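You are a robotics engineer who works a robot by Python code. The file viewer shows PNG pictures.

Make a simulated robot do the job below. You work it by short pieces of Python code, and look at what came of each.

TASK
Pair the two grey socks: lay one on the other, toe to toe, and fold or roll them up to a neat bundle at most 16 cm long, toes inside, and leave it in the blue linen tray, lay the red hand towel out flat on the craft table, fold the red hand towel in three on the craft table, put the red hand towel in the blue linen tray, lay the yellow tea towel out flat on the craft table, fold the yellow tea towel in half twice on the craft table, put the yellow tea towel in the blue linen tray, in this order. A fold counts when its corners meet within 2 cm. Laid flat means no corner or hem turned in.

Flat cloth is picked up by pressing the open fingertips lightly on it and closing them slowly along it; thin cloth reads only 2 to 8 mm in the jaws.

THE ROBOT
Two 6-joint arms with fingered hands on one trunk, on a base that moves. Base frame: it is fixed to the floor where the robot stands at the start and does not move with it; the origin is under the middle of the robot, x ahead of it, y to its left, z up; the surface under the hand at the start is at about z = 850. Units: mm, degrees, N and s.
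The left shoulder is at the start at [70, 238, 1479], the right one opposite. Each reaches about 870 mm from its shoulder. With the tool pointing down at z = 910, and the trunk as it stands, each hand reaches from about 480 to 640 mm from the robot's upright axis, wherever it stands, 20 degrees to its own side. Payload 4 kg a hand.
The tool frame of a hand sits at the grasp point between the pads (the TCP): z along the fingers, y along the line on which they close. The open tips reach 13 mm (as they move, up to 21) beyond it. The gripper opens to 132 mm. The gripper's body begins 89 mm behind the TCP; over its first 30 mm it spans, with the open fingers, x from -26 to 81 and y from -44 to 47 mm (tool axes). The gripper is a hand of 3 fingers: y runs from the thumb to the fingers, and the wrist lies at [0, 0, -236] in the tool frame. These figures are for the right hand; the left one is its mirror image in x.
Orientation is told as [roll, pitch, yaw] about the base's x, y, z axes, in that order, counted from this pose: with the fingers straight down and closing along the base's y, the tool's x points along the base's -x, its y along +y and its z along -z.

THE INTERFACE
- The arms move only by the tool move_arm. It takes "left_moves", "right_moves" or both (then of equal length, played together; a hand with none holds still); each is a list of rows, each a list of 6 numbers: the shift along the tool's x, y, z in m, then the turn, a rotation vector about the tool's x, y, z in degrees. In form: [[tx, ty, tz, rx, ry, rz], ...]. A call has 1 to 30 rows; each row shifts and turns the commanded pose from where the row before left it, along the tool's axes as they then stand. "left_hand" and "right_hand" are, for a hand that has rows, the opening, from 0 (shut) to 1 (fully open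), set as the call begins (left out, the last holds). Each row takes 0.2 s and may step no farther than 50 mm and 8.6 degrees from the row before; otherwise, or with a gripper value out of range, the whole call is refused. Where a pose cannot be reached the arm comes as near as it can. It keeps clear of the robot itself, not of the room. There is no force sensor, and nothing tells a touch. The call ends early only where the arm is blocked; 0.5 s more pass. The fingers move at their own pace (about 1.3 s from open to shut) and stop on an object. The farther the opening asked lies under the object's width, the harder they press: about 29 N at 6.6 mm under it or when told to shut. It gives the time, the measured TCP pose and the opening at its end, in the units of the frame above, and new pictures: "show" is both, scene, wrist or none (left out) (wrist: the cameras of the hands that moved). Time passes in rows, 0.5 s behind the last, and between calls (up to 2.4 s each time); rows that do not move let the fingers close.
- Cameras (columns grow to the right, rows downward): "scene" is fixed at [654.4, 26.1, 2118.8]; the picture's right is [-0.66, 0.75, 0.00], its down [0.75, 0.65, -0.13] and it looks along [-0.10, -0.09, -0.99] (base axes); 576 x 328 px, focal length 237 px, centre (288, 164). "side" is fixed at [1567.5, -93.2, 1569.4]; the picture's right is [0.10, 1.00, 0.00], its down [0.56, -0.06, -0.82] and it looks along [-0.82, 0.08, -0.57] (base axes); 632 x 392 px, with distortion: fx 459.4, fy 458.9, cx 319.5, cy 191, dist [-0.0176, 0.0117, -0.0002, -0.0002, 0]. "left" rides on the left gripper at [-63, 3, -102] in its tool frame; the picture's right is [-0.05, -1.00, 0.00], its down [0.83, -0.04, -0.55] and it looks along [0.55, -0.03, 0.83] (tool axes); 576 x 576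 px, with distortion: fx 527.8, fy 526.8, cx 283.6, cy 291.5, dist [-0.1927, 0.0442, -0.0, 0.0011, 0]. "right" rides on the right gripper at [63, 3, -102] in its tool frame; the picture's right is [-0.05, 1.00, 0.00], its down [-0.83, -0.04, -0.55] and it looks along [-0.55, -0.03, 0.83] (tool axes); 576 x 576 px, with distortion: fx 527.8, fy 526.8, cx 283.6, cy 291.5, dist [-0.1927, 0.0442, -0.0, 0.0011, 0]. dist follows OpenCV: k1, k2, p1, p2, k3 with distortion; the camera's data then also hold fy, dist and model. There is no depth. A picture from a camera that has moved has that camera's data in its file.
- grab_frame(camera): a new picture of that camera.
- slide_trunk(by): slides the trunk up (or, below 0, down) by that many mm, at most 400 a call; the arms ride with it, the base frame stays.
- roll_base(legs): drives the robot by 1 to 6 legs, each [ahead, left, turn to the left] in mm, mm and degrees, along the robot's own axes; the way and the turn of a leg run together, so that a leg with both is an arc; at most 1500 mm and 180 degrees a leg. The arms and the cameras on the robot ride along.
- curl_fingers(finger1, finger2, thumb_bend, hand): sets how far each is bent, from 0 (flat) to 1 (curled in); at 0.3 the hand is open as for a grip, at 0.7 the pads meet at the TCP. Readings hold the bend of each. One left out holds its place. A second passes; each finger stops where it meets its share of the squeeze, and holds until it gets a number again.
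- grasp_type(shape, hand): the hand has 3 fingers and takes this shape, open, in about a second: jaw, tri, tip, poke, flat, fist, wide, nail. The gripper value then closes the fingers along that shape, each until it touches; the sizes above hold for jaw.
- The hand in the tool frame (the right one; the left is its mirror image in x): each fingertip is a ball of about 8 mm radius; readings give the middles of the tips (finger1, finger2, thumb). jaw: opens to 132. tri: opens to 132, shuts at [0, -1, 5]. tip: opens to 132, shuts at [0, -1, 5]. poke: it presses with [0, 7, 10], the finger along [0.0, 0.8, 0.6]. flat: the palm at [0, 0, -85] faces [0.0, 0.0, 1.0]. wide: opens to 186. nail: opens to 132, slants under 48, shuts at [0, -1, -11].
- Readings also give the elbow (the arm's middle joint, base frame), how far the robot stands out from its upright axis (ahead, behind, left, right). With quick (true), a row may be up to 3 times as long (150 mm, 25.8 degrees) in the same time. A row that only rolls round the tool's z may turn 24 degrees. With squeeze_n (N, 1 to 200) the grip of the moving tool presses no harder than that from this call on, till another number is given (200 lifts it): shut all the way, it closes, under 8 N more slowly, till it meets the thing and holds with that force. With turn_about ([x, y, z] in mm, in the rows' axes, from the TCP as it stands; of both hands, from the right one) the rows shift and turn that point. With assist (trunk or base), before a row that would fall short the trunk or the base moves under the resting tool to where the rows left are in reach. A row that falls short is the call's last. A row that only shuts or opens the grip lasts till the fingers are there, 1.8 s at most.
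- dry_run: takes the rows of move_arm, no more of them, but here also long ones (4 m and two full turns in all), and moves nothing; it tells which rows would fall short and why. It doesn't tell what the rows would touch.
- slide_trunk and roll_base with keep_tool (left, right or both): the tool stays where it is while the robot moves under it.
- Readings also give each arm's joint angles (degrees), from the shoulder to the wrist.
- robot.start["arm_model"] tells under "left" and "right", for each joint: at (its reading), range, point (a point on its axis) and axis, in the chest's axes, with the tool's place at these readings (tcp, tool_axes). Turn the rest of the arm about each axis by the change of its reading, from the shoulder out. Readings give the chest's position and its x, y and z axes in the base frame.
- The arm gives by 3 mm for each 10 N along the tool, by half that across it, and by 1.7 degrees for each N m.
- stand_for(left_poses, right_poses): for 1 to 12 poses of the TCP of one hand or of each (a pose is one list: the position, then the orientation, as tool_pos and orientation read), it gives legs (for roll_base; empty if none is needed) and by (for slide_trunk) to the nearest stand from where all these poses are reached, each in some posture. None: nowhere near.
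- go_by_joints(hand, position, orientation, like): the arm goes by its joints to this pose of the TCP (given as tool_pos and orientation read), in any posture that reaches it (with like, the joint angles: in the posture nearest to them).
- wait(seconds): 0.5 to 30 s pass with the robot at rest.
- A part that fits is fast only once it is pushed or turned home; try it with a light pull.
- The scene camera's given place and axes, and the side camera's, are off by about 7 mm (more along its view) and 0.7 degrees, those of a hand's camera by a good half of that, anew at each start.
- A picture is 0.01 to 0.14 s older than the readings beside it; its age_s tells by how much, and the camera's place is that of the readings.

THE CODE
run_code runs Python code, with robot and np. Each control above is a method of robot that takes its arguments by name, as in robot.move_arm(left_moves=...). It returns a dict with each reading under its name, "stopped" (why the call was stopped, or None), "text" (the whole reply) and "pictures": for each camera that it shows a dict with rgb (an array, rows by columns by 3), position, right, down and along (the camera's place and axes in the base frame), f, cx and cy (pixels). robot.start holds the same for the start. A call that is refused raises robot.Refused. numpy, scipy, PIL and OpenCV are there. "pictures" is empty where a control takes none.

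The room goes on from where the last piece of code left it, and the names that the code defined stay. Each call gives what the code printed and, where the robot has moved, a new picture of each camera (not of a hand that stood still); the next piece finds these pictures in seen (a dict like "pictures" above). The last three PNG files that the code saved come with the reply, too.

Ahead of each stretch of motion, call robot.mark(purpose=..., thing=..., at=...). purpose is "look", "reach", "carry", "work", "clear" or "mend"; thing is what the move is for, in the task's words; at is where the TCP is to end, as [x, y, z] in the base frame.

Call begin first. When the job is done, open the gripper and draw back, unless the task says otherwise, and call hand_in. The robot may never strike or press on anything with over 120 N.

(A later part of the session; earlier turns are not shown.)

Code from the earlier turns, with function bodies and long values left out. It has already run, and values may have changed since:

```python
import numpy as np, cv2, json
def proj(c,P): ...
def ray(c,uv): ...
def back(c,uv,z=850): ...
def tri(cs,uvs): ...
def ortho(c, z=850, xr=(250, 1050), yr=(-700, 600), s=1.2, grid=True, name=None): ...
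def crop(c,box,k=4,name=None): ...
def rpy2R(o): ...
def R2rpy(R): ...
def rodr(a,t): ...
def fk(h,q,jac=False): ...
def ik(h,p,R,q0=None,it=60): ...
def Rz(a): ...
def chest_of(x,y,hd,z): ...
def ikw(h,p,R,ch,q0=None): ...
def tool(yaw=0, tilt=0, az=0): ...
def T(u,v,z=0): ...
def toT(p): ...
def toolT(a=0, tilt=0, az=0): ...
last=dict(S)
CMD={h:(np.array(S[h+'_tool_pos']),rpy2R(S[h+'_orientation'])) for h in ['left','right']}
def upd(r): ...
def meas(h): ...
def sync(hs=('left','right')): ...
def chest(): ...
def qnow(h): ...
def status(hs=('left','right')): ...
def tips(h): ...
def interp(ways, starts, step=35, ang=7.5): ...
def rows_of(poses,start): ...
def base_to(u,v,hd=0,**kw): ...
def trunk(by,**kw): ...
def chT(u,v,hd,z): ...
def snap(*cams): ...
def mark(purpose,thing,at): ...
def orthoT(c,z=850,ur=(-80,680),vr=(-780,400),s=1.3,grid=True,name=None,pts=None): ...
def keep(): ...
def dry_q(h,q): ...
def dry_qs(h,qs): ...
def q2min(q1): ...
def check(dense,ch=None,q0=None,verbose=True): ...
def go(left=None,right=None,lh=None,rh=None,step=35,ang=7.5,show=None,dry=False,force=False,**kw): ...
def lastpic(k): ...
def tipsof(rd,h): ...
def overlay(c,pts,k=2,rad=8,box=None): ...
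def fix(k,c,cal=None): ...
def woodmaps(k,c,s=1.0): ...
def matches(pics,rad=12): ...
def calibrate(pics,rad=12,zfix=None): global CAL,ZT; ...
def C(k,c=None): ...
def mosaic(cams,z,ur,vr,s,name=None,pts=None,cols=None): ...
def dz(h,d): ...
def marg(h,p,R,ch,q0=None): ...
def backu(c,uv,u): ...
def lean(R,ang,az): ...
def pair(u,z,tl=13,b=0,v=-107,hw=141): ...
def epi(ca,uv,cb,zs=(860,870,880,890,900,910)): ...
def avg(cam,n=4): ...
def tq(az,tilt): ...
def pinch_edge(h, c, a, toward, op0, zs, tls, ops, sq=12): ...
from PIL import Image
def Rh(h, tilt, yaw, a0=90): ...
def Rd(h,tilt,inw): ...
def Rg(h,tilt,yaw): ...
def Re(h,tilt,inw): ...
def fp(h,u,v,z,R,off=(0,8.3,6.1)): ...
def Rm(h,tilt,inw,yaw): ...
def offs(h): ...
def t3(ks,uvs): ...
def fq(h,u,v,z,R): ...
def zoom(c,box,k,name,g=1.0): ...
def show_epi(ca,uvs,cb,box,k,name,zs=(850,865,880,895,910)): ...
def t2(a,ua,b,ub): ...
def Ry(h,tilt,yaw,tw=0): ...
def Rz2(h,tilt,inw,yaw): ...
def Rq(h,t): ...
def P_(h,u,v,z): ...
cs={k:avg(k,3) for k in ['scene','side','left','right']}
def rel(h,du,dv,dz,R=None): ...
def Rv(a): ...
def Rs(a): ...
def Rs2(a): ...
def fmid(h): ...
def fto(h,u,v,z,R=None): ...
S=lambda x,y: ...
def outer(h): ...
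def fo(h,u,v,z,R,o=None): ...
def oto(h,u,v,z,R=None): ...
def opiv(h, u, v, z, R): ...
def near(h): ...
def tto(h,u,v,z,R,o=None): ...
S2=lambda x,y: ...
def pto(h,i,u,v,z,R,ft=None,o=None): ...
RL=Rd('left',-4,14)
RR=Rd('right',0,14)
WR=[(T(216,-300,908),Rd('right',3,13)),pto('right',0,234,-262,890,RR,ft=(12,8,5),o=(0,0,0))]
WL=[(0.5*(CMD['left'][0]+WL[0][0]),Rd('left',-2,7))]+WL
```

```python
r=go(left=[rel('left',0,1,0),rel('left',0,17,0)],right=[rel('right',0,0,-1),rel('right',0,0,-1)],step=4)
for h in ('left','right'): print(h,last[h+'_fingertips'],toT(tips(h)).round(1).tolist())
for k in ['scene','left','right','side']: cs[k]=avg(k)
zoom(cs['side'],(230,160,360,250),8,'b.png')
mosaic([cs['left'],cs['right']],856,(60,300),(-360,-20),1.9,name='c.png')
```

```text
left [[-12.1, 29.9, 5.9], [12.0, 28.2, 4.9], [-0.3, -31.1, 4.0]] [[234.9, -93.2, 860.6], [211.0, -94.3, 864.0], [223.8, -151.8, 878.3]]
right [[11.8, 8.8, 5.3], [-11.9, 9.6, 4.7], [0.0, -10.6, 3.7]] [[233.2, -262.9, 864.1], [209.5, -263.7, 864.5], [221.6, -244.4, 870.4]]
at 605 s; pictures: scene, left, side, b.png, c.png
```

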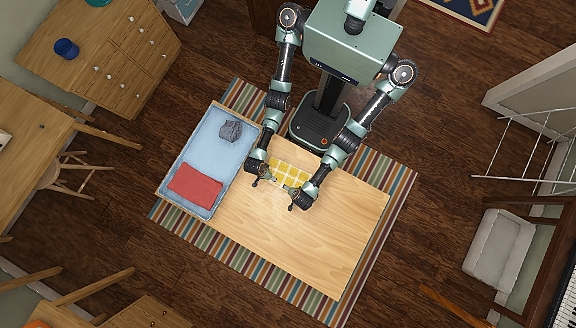

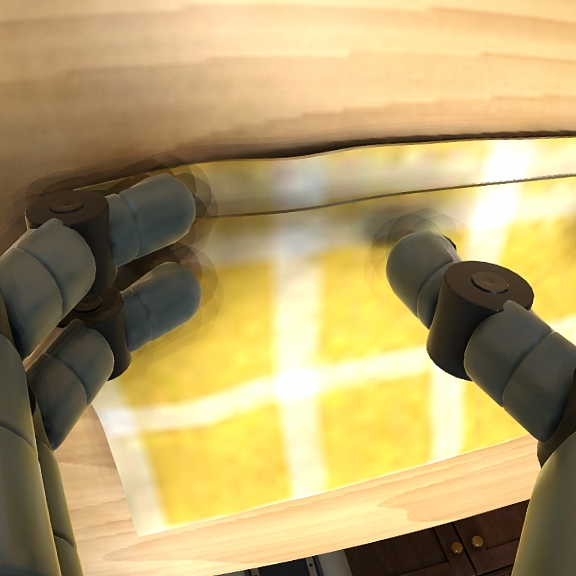

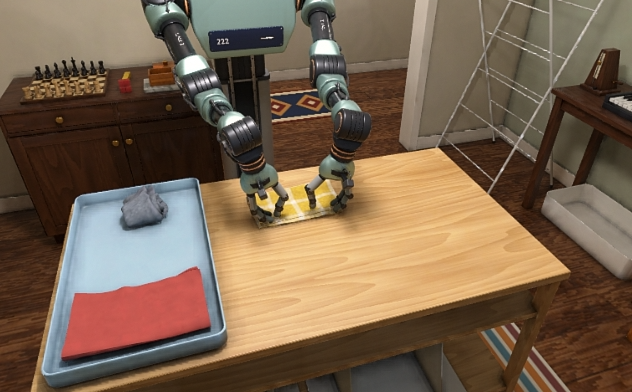

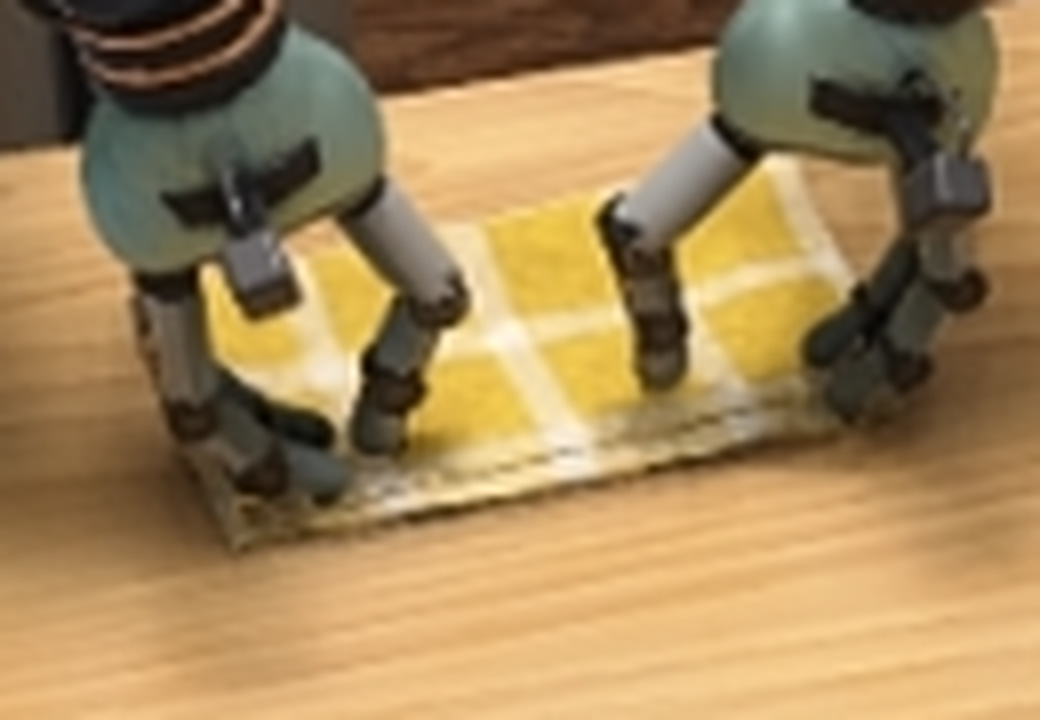

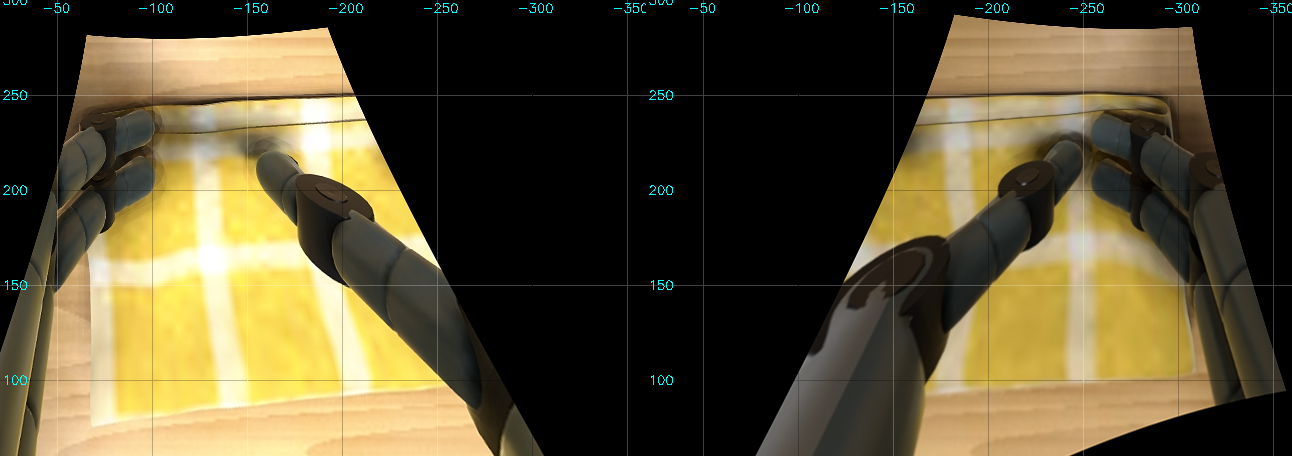

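```python
mark('clear','yellow tea towel',T(215,-80,920))
r=go(left=[rel('left',0,0,10),rel('left',-6,34,45,Rd('left',4,12))],right=[rel('right',0,0,10),rel('right',-4,-32,48,Rd('right',4,12))],step=[10,16])
status()
for k in ['scene','left','right','side']: cs[k]=avg(k)
zoom(cs['side'],(230,160,360,250),8,'b.png')
zoom(cs['left'],(150,80,420,330),4,'a.png',g=0.9)
mosaic([cs['scene'],cs['side'],cs['left'],cs['right']],855,(60,300),(-360,-20),1.9,name='c.png',cols=2)
```

```text
left T [220.3 -86.4 919.2] meas-cmd [ 6.8  0.9 -1.9] rot err 1.3 open 45.3 q [  46.   -8.   63.    7. -106.   96.]
right T [ 217.3 -288.3  916.6] meas-cmd [-0.5 -1.  -2.2] rot err 0.1 open 4.2 q [  45.  -13.   63.    2. -104.   99.]
base T [-406. -208.] hd 0.3 chest z 1270.9 t 607.0
at 607 s; pictures: scene, right, left, side, b.png, a.png, c.png
```

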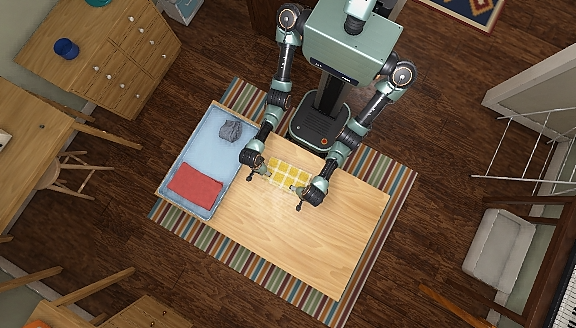

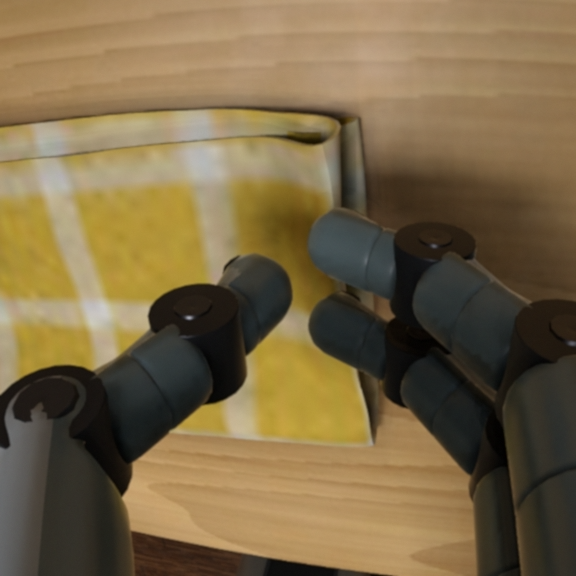

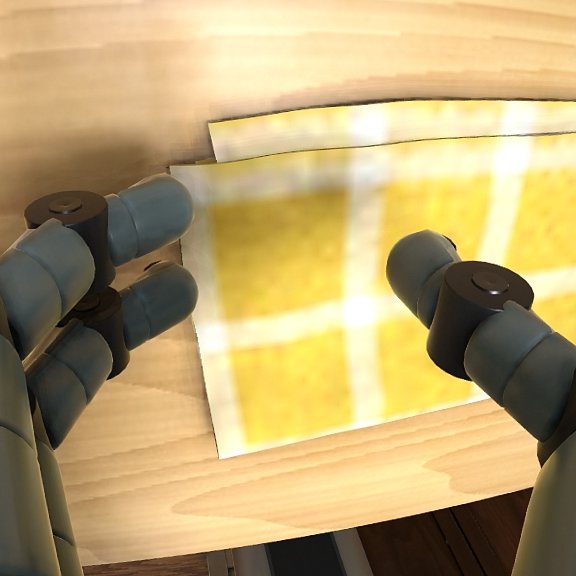

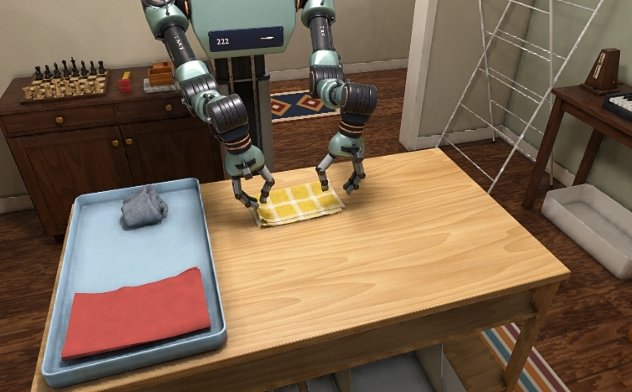

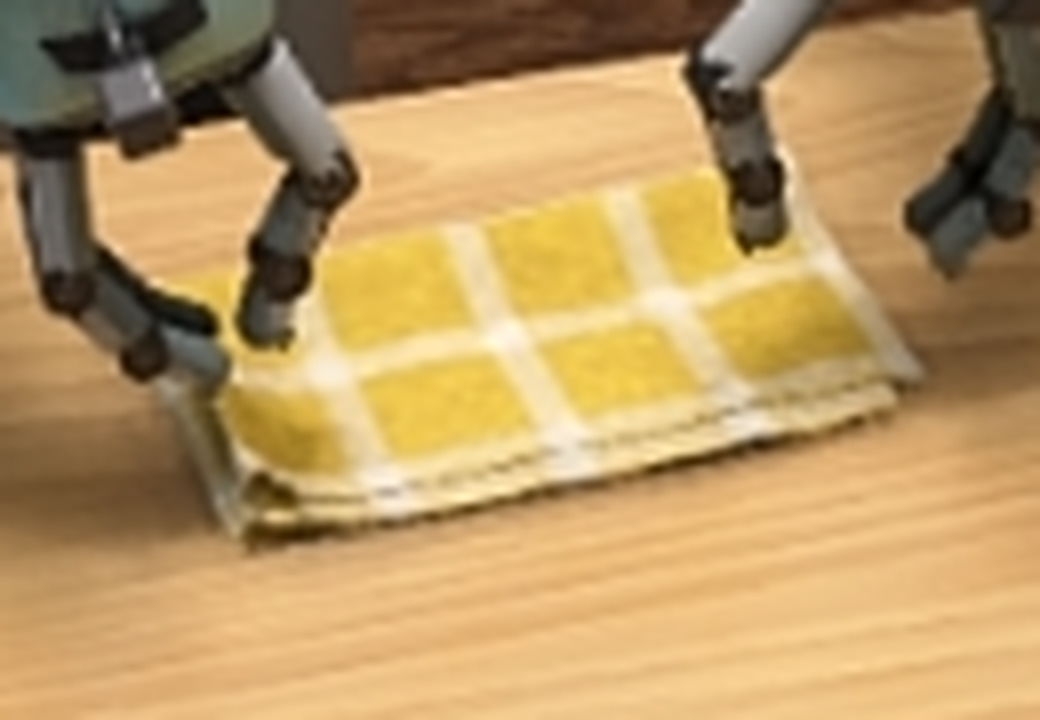

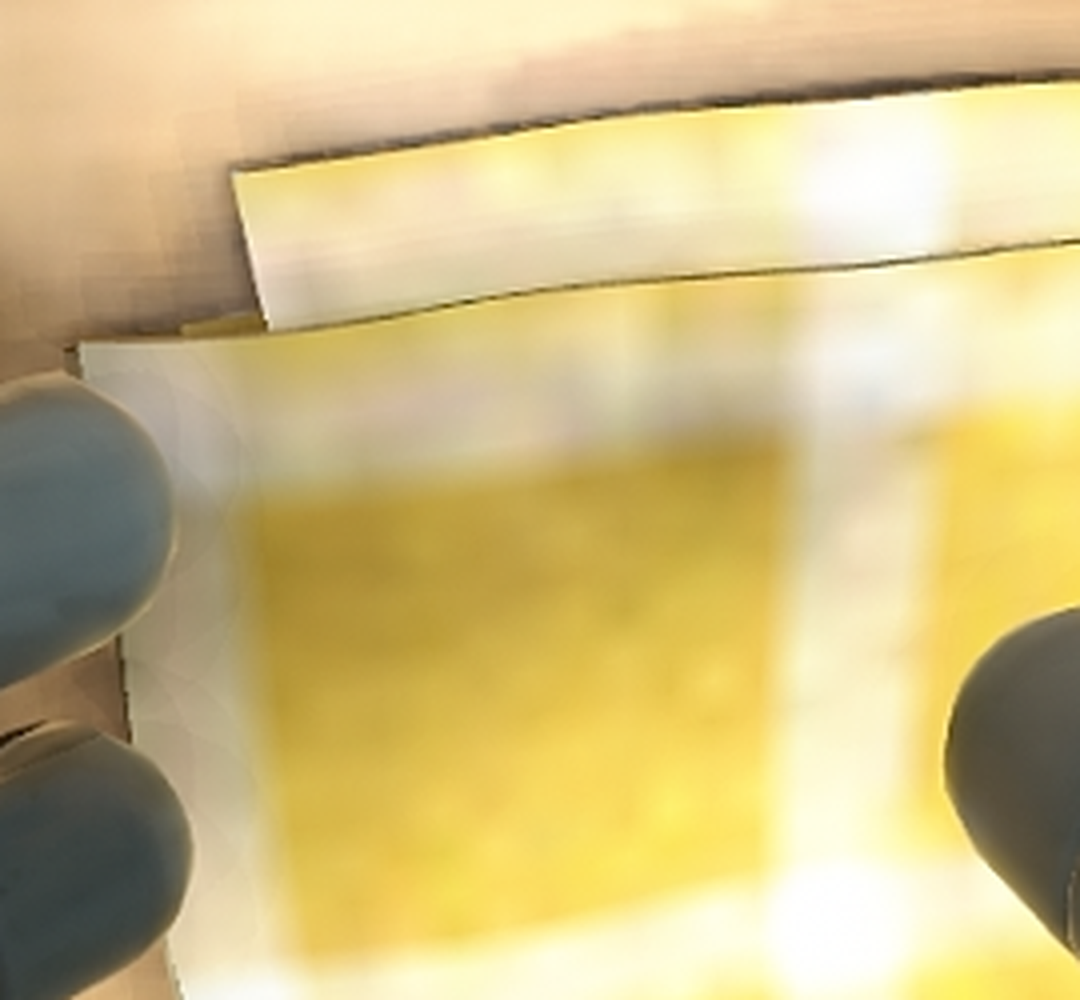

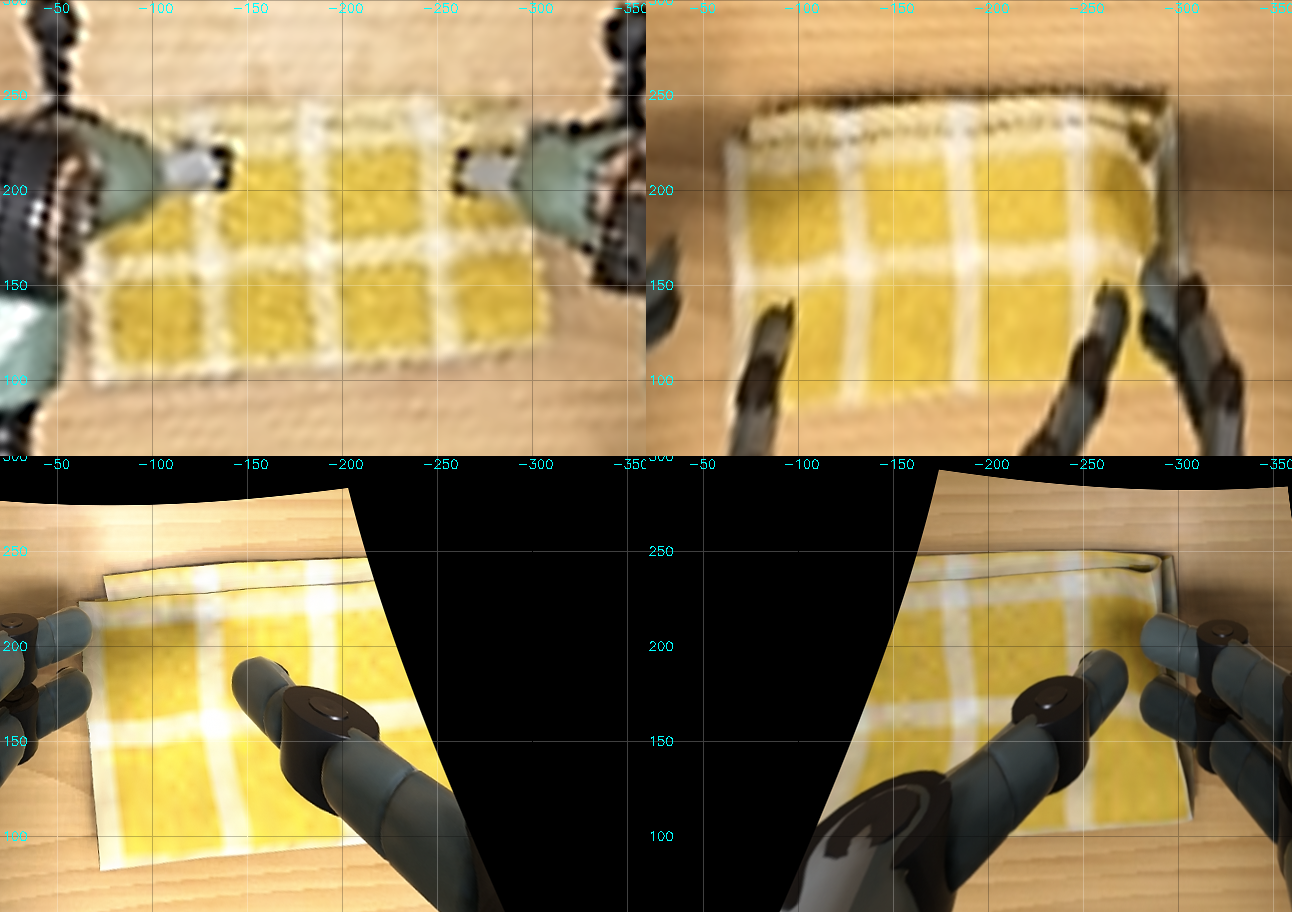

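```python
Z=lambda x,y:(150+x/4-0.5,80+y/4-0.5)
C={n:toT(back(cs['left'],[Z(*p)],z))[0] for n,p,z in [('L2',(66,350),851),('T2',(182,326),853),('T1',(233,172),855),('L1',(80,345),858)]}
for n in C: print(n,C[n].round(1))
ks=list(C)
for i in range(4):
    for j in range(i): print(ks[i],ks[j],round(np.linalg.norm(C[ks[i]]-C[ks[j]]),1))
print(t3(['left','side'],[Z(233,172),S(895,400)]),t3(['left','side'],[Z(80,345),S(922,372)]),t3(['left','side'],[(219,458),S(785,150)]))
```

```text
L2 [221.9 -60.2 851. ]
T2 [224.1 -69.8 853. ]
T1 [237.2 -74.2 855. ]
L1 [224.5 -61.4 858. ]
T2 L2 10.0
T1 L2 21.1
T1 T2 14.0
L1 L2 7.6
L1 T2 9.8
L1 T1 18.3
(array([236.9, -74.9, 855.4]), [0.9, 0.9]) (array([223.5, -61.5, 854.9]), [0.1, 0.1]) (array([102.5, -71.1, 870.8]), [1.1, 1.1])
at 607 s; pictures: none, as the robot has not moved
```

```python
for k in ['side']: cs[k]=avg(k,10)
zoom(cs['side'],(290,170,355,220),16,'b.png')
for a,b in [((198,337),S(842,258)),((358,309),S(665,302)),((492,282),S(505,337)),((365,128),S(745,422)),((363,160),S(735,400))]:
    print(a,t3(['left','side'],[a,b]))
zoom(cs['left'],(150,140,420,480),3,'a.png',g=2.5)
```

```text
(198, 337) (array([156.6, -67.1, 858. ]), [0.0, 0.0])
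(358, 309) (array([ 160.8, -132. ,  855.3]), [0.1, 0.1])
(492, 282) (array([ 170.3, -190.3,  859.1]), [0.0, 0.0])
(365, 128) (array([ 234.6, -126.5,  856.2]), [0.0, 0.0])
(363, 160) (array([ 223.7, -126.5,  857.3]), [0.0, 0.0])
at 607 s; pictures: b.png, a.png
```

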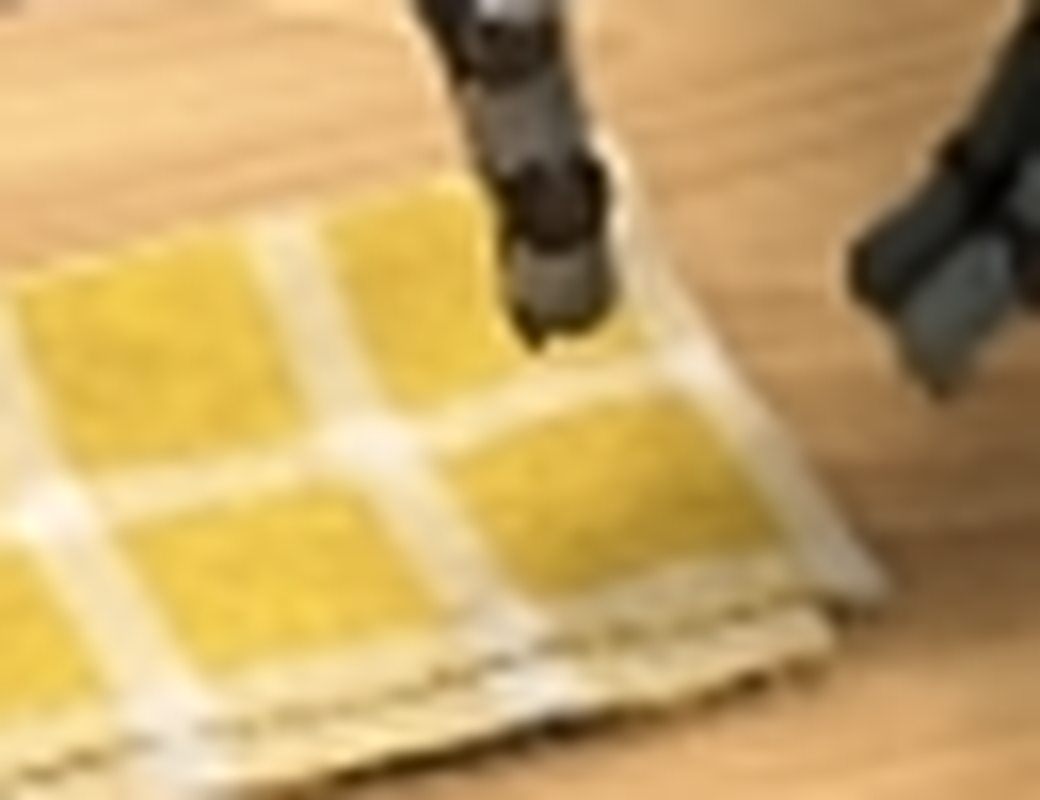

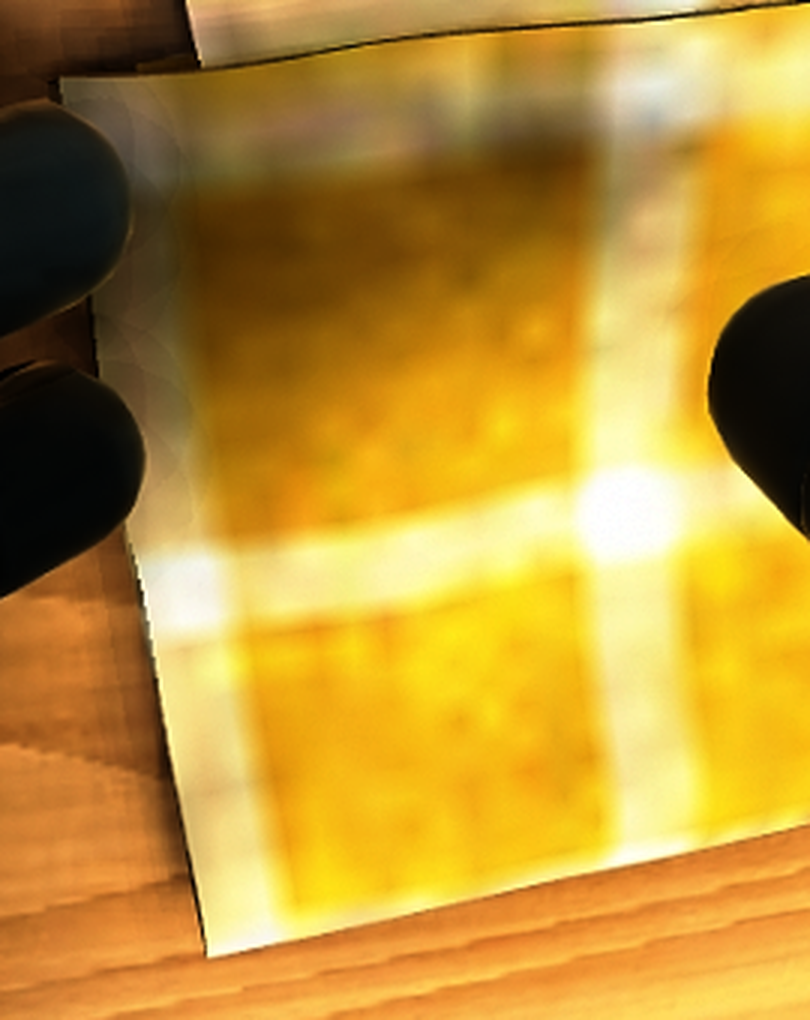

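```python
RL=Rz(3)@Rd('left',2,-2.5); RR=Rz(3)@Rd('right',1,16)
WL=[pto('left',2,232.5,-86,876,RL,o=(5.5,1,-2))]
WR=[pto('right',0,238,-309,884,RR,o=(0,0,-1))]
mark('mend','yellow tea towel',WL[-1][0])
r=go(left=WL,right=WR,step=14,ang=5)
status()
for h in ('left','right'): print(h,toT(tips(h)).round(1).tolist())
for k in ['left','right']: cs[k]=avg(k)
mosaic([cs['left'],cs['right']],855,(170,280),(-340,-20),2,name='c.png',pts=np.vstack([toT(tips('left')),toT(tips('right'))]))
```

```text
left T [230.5 -56.4 882.9] meas-cmd [ 5.5  1.  -0.4] rot err 1.2 open 45.3 q [  49.  -10.   50.   -9. -100.   98.]
right T [ 225.3 -300.9  891.6] meas-cmd [ 0.6 -0.2 -1.2] rot err 0.4 open 3.9 q [  48.   -9.   54.   10. -100.   95.]
base T [-406. -208.] hd 0.3 chest z 1270.9 t 608.3
left [[241.5, -25.8, 878.6], [217.3, -27.1, 878.6], [232.1, -87.2, 877.5]]
right [[238.6, -309.2, 883.8], [214.0, -309.4, 884.1], [224.7, -289.7, 891.0]]
at 608 s; pictures: scene, right, left, side, c.png
```

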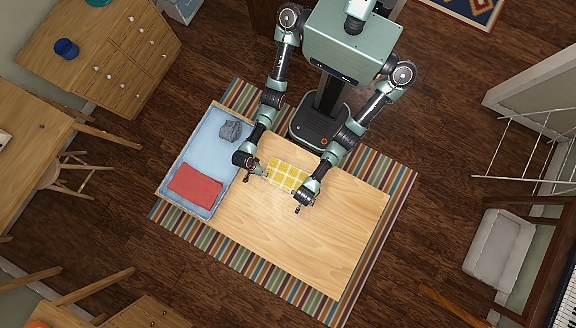

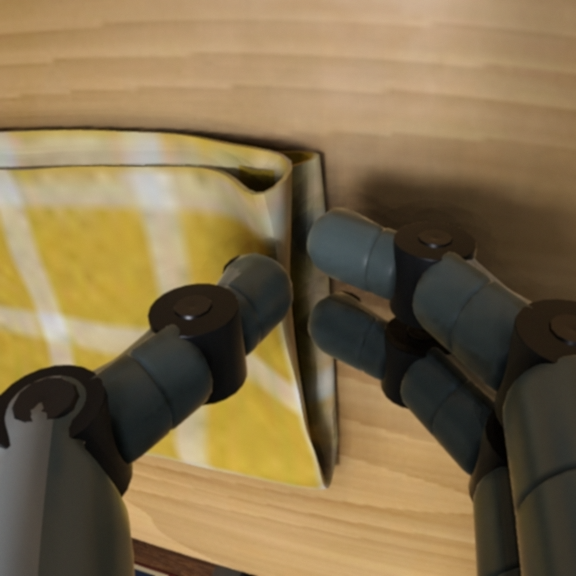

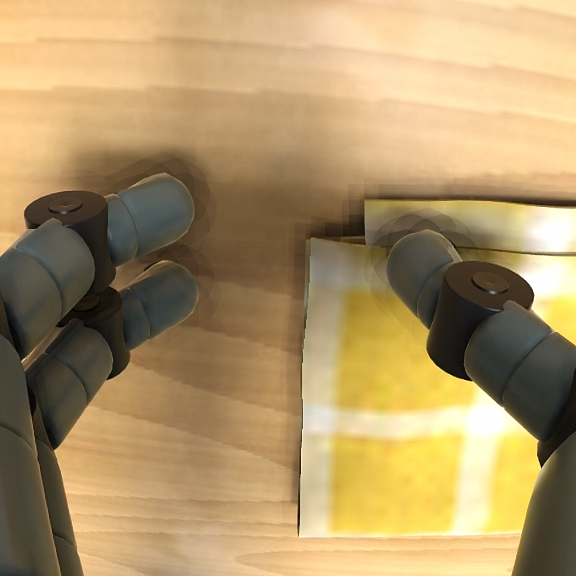

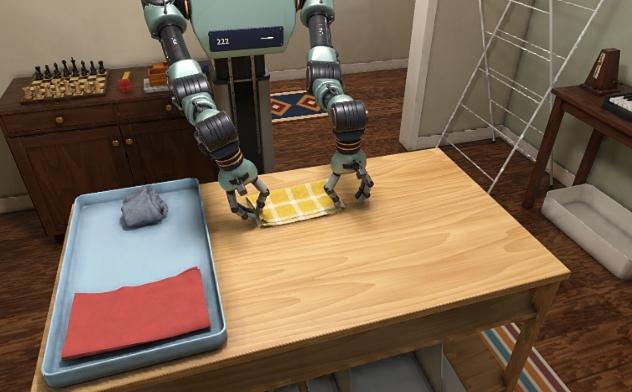

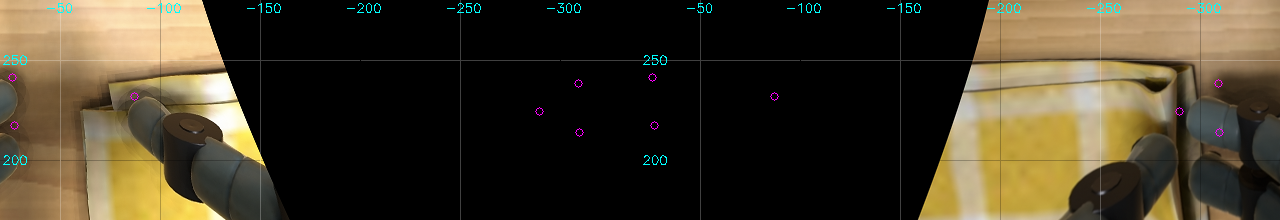

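```python
RR=Rz(3)@Rd('right',1,13.5)
WR=[pto('right',0,237,-298,873,RR),pto('right',0,237,-293.5,860.8,RR)]
WL=[rel('left',0.8,0.5,-9),rel('left',0.8,0.5,-18.4)]
r=go(left=WL,right=WR,step=6,ang=5)
for h in ('left','right'): print(h,last[h+'_fingertips'],toT(tips(h)).round(1).tolist())
```

```text
left [[-12.1, 29.9, 5.9], [12.1, 29.6, 5.4], [-0.3, -31.1, 4.0]] [[243.0, -23.5, 860.2], [218.8, -24.8, 860.2], [233.8, -84.9, 859.3]]
right [[12.6, 10.9, 5.2], [-11.9, 9.6, 4.7], [0.0, -10.6, 3.7]] [[235.6, -293.5, 861.0], [211.1, -293.6, 861.3], [221.9, -273.6, 867.1]]
at 610 s; pictures: scene, right, left, side
```

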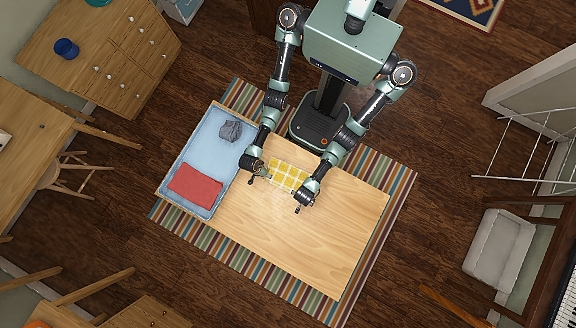

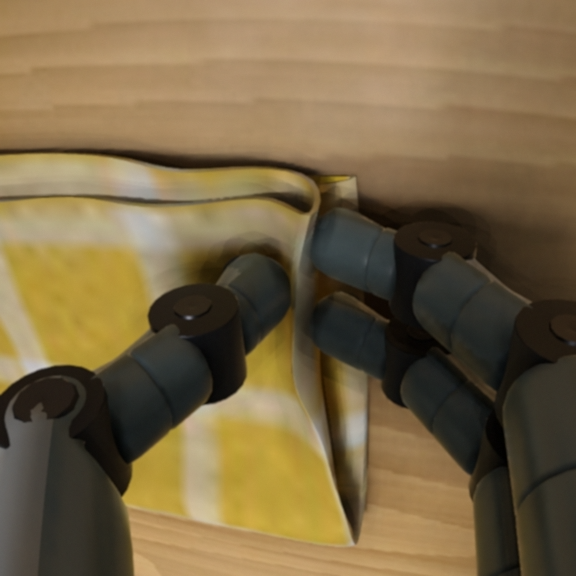

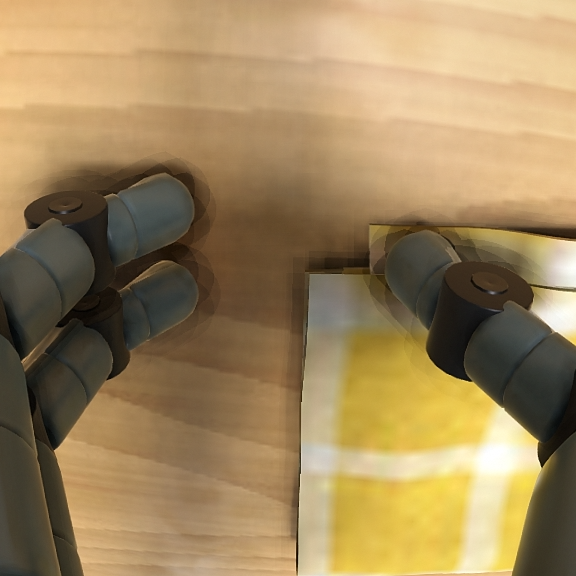

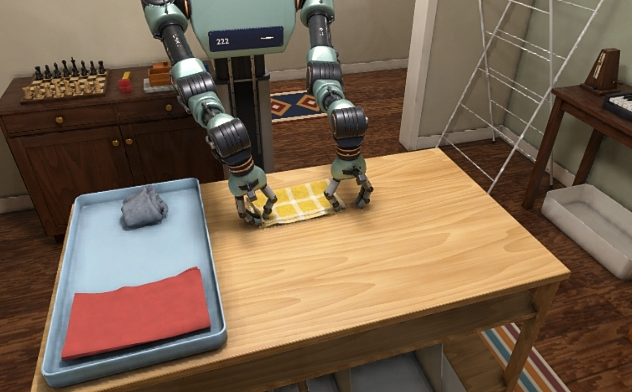

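```python
r=go(left=[rel('left',0,0,-1.0),rel('left',-1.2,11,-1.0)],step=2.8)
for h in ('left','right'): print(h,last[h+'_fingertips'],toT(tips(h)).round(1).tolist())
for k in ['left','right']: cs[k]=avg(k)
mosaic([cs['left']],855,(150,270),(-140,-20),8,name='c.png')
Image.fromarray(cs['right']['rgb']).save('a.png')
```

```text
left [[-12.1, 29.9, 5.9], [12.1, 29.6, 5.4], [0.4, -32.4, 4.1]] [[241.5, -15.4, 861.8], [217.3, -16.7, 861.9], [231.4, -78.2, 861.1]]
right [[12.6, 10.9, 5.2], [-11.9, 9.6, 4.7], [0.0, -10.6, 3.7]] [[235.6, -293.8, 861.0], [211.1, -293.9, 861.4], [221.9, -273.9, 867.3]]
at 611 s; pictures: scene, left, side, c.png, a.png
```

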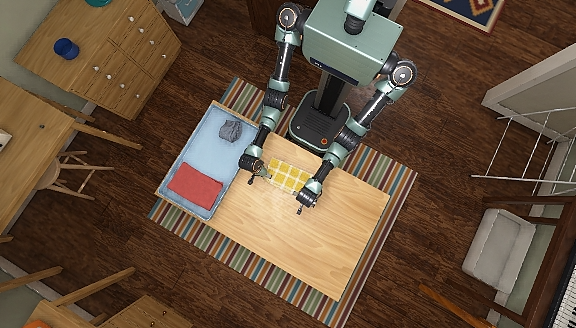

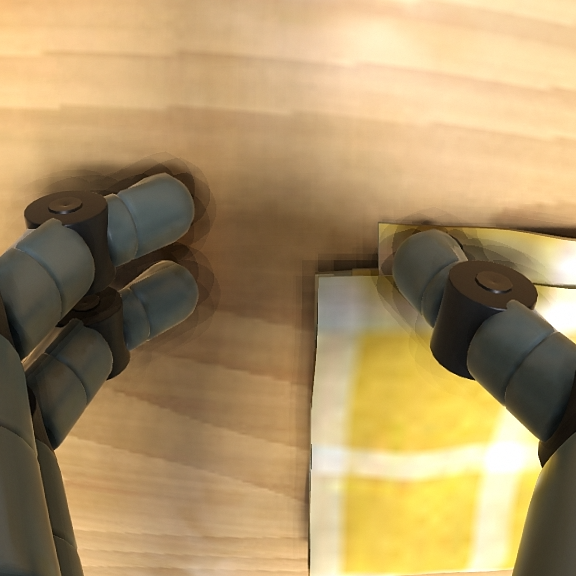

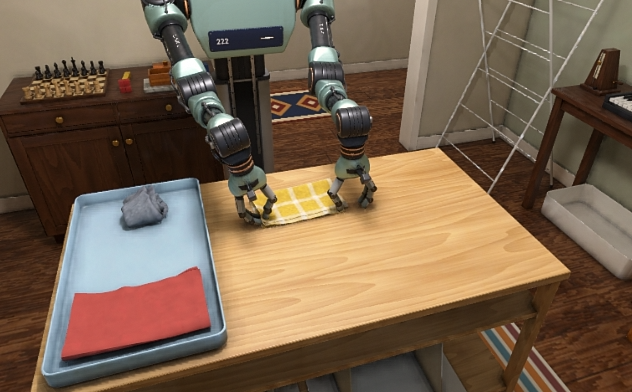

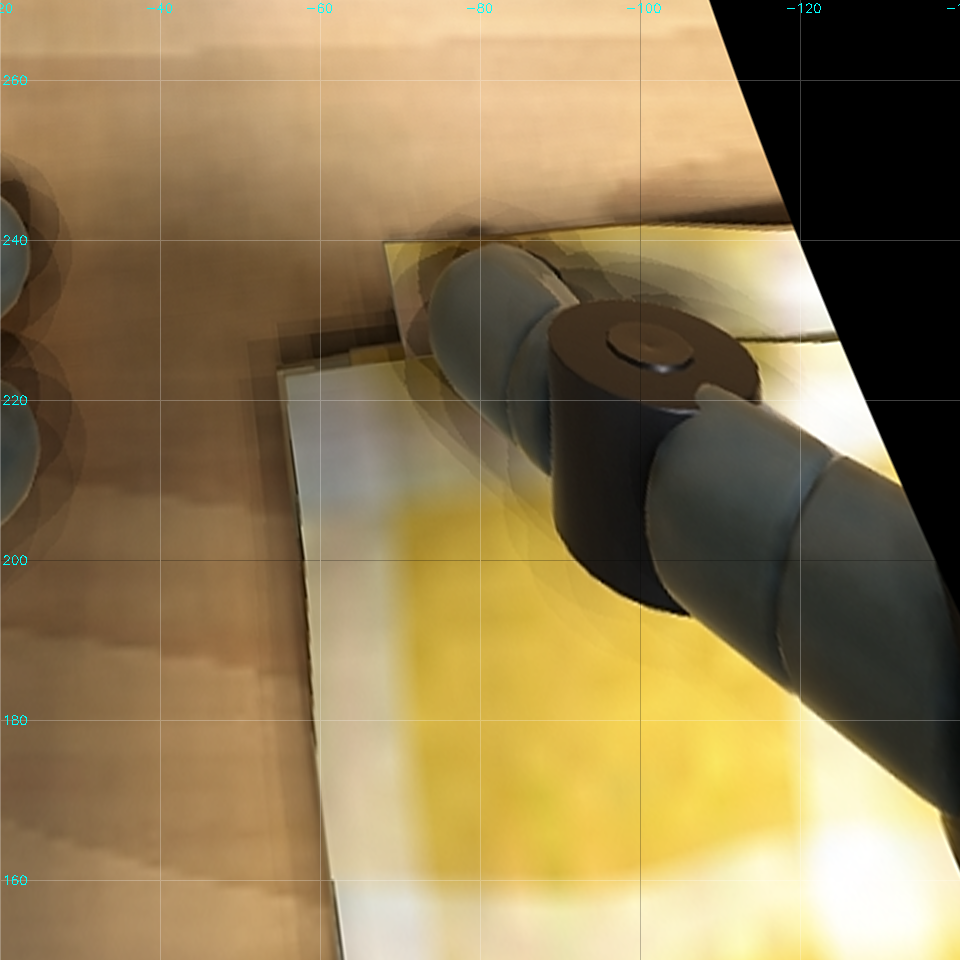

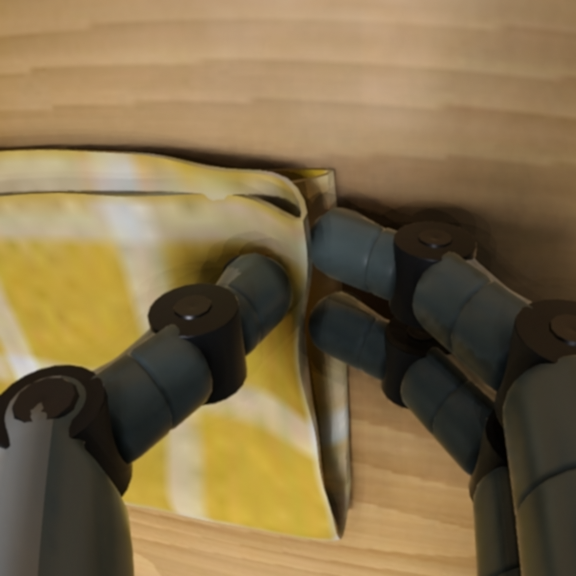

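```python
RR=Rz(3)@Rd('right',1,20)
WR=[pto('right',0,236,-289,862.5,RR),pto('right',0,236,-288,858.3,RR)]
WL=[rel('left',4,0,0),rel('left',4.8,0,-3.2)]
r=go(left=WL,right=WR,step=6,ang=7)
for h in ('left','right'): print(h,last[h+'_fingertips'],toT(tips(h)).round(1).tolist(),offs(h).round(1))
for k in ['left','right']: cs[k]=avg(k)
mosaic([cs['left']],855,(150,270),(-140,-20),8,name='c.png')
```

```text
left [[-12.1, 29.9, 5.9], [12.1, 29.6, 5.4], [0.2, -30.8, 3.8]] [[245.7, -16.3, 860.0], [221.5, -17.5, 860.1], [235.5, -77.5, 860.1]] [ 5.3 -2.2  4.1]
right [[12.6, 10.9, 5.2], [-11.8, 8.9, 5.6], [0.0, -10.6, 3.7]] [[234.8, -288.8, 858.8], [210.3, -288.0, 858.5], [221.1, -269.8, 867.3]] [-2.  -1.3 -0.6]
at 613 s; pictures: scene, right, left, side, c.png
```

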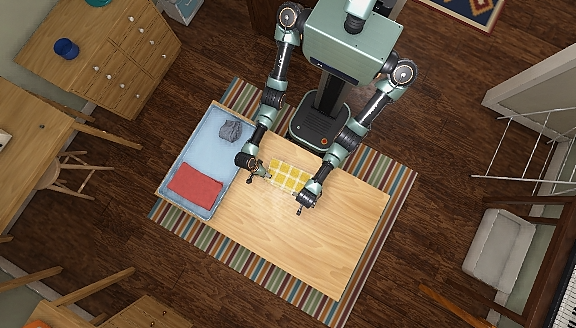

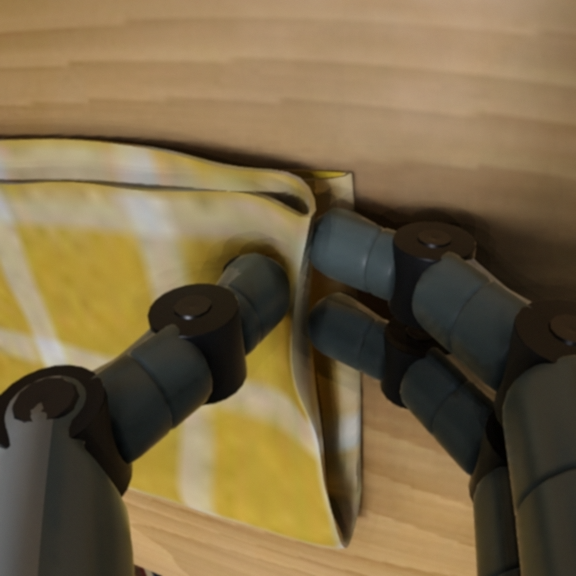

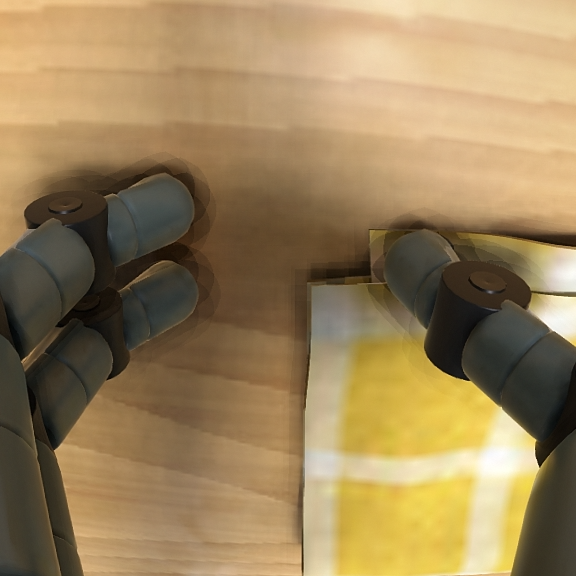

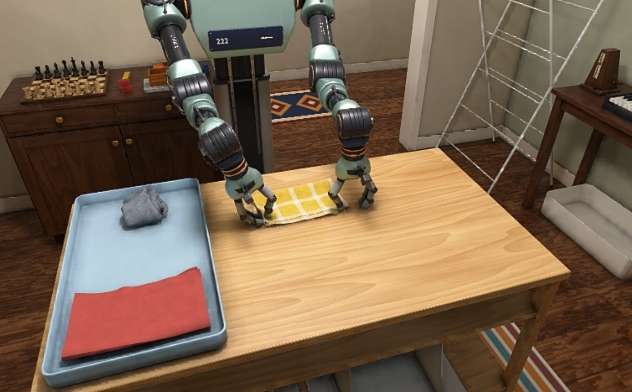

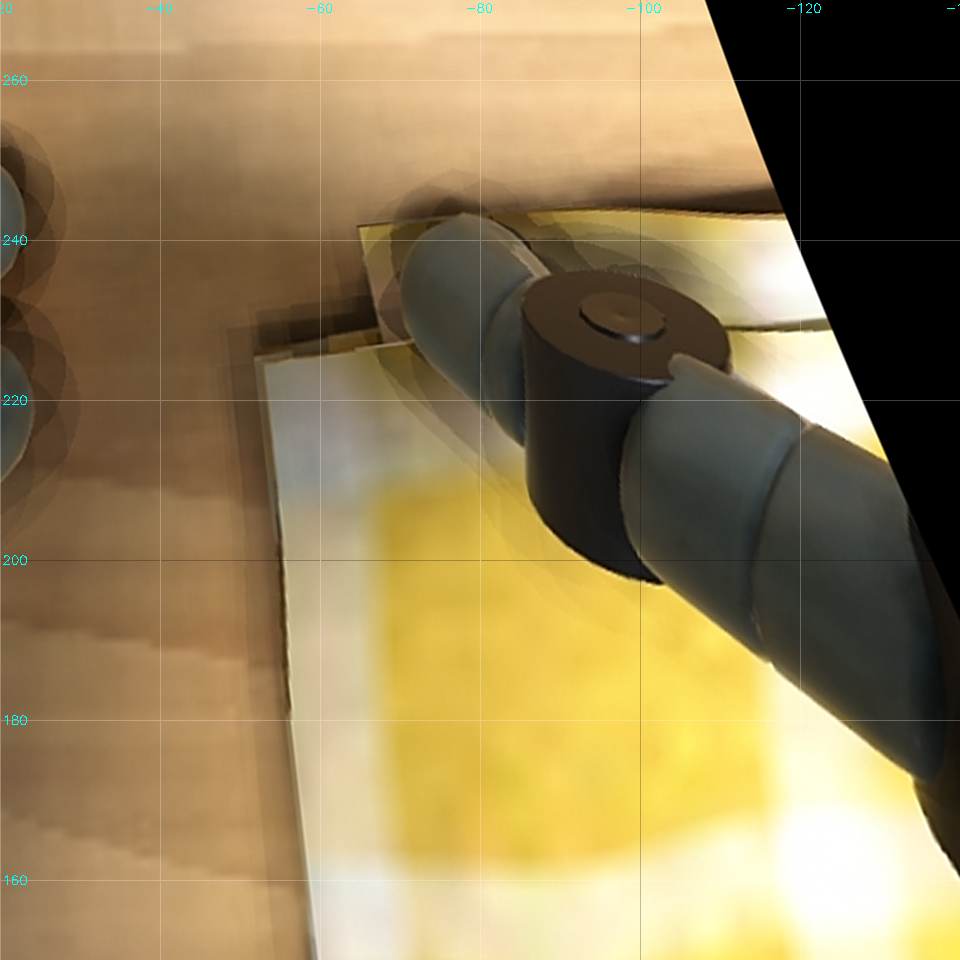

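```python
r=go(left=[rel('left',1,0,3),rel('left',0.5,10,3)],right=[rel('right',0,0,-2),rel('right',0,0,-2)],step=3)
for h in ('left','right'): print(h,last[h+'_fingertips'],toT(tips(h)).round(1).tolist(),offs(h).round(1))
for k in ['left','right']: cs[k]=avg(k)
mosaic([cs['left']],855,(150,270),(-140,-20),8,name='c.png')
Image.fromarray(cs['right']['rgb']).save('a.png')
```

```text
left [[-12.1, 29.9, 5.9], [12.1, 29.6, 5.4], [-0.4, -34.2, 3.6]] [[246.0, -5.9, 861.5], [221.8, -7.2, 861.4], [236.9, -70.5, 861.2]] [ 5.2 -1.8  2.3]
right [[12.6, 8.9, 5.0], [-11.8, 8.9, 5.6], [0.0, -10.6, 3.7]] [[236.4, -285.0, 859.8], [212.1, -286.0, 858.6], [222.8, -267.8, 867.4]] [-0.3  0.7  1.5]
at 614 s; pictures: scene, left, side, c.png, a.png
```

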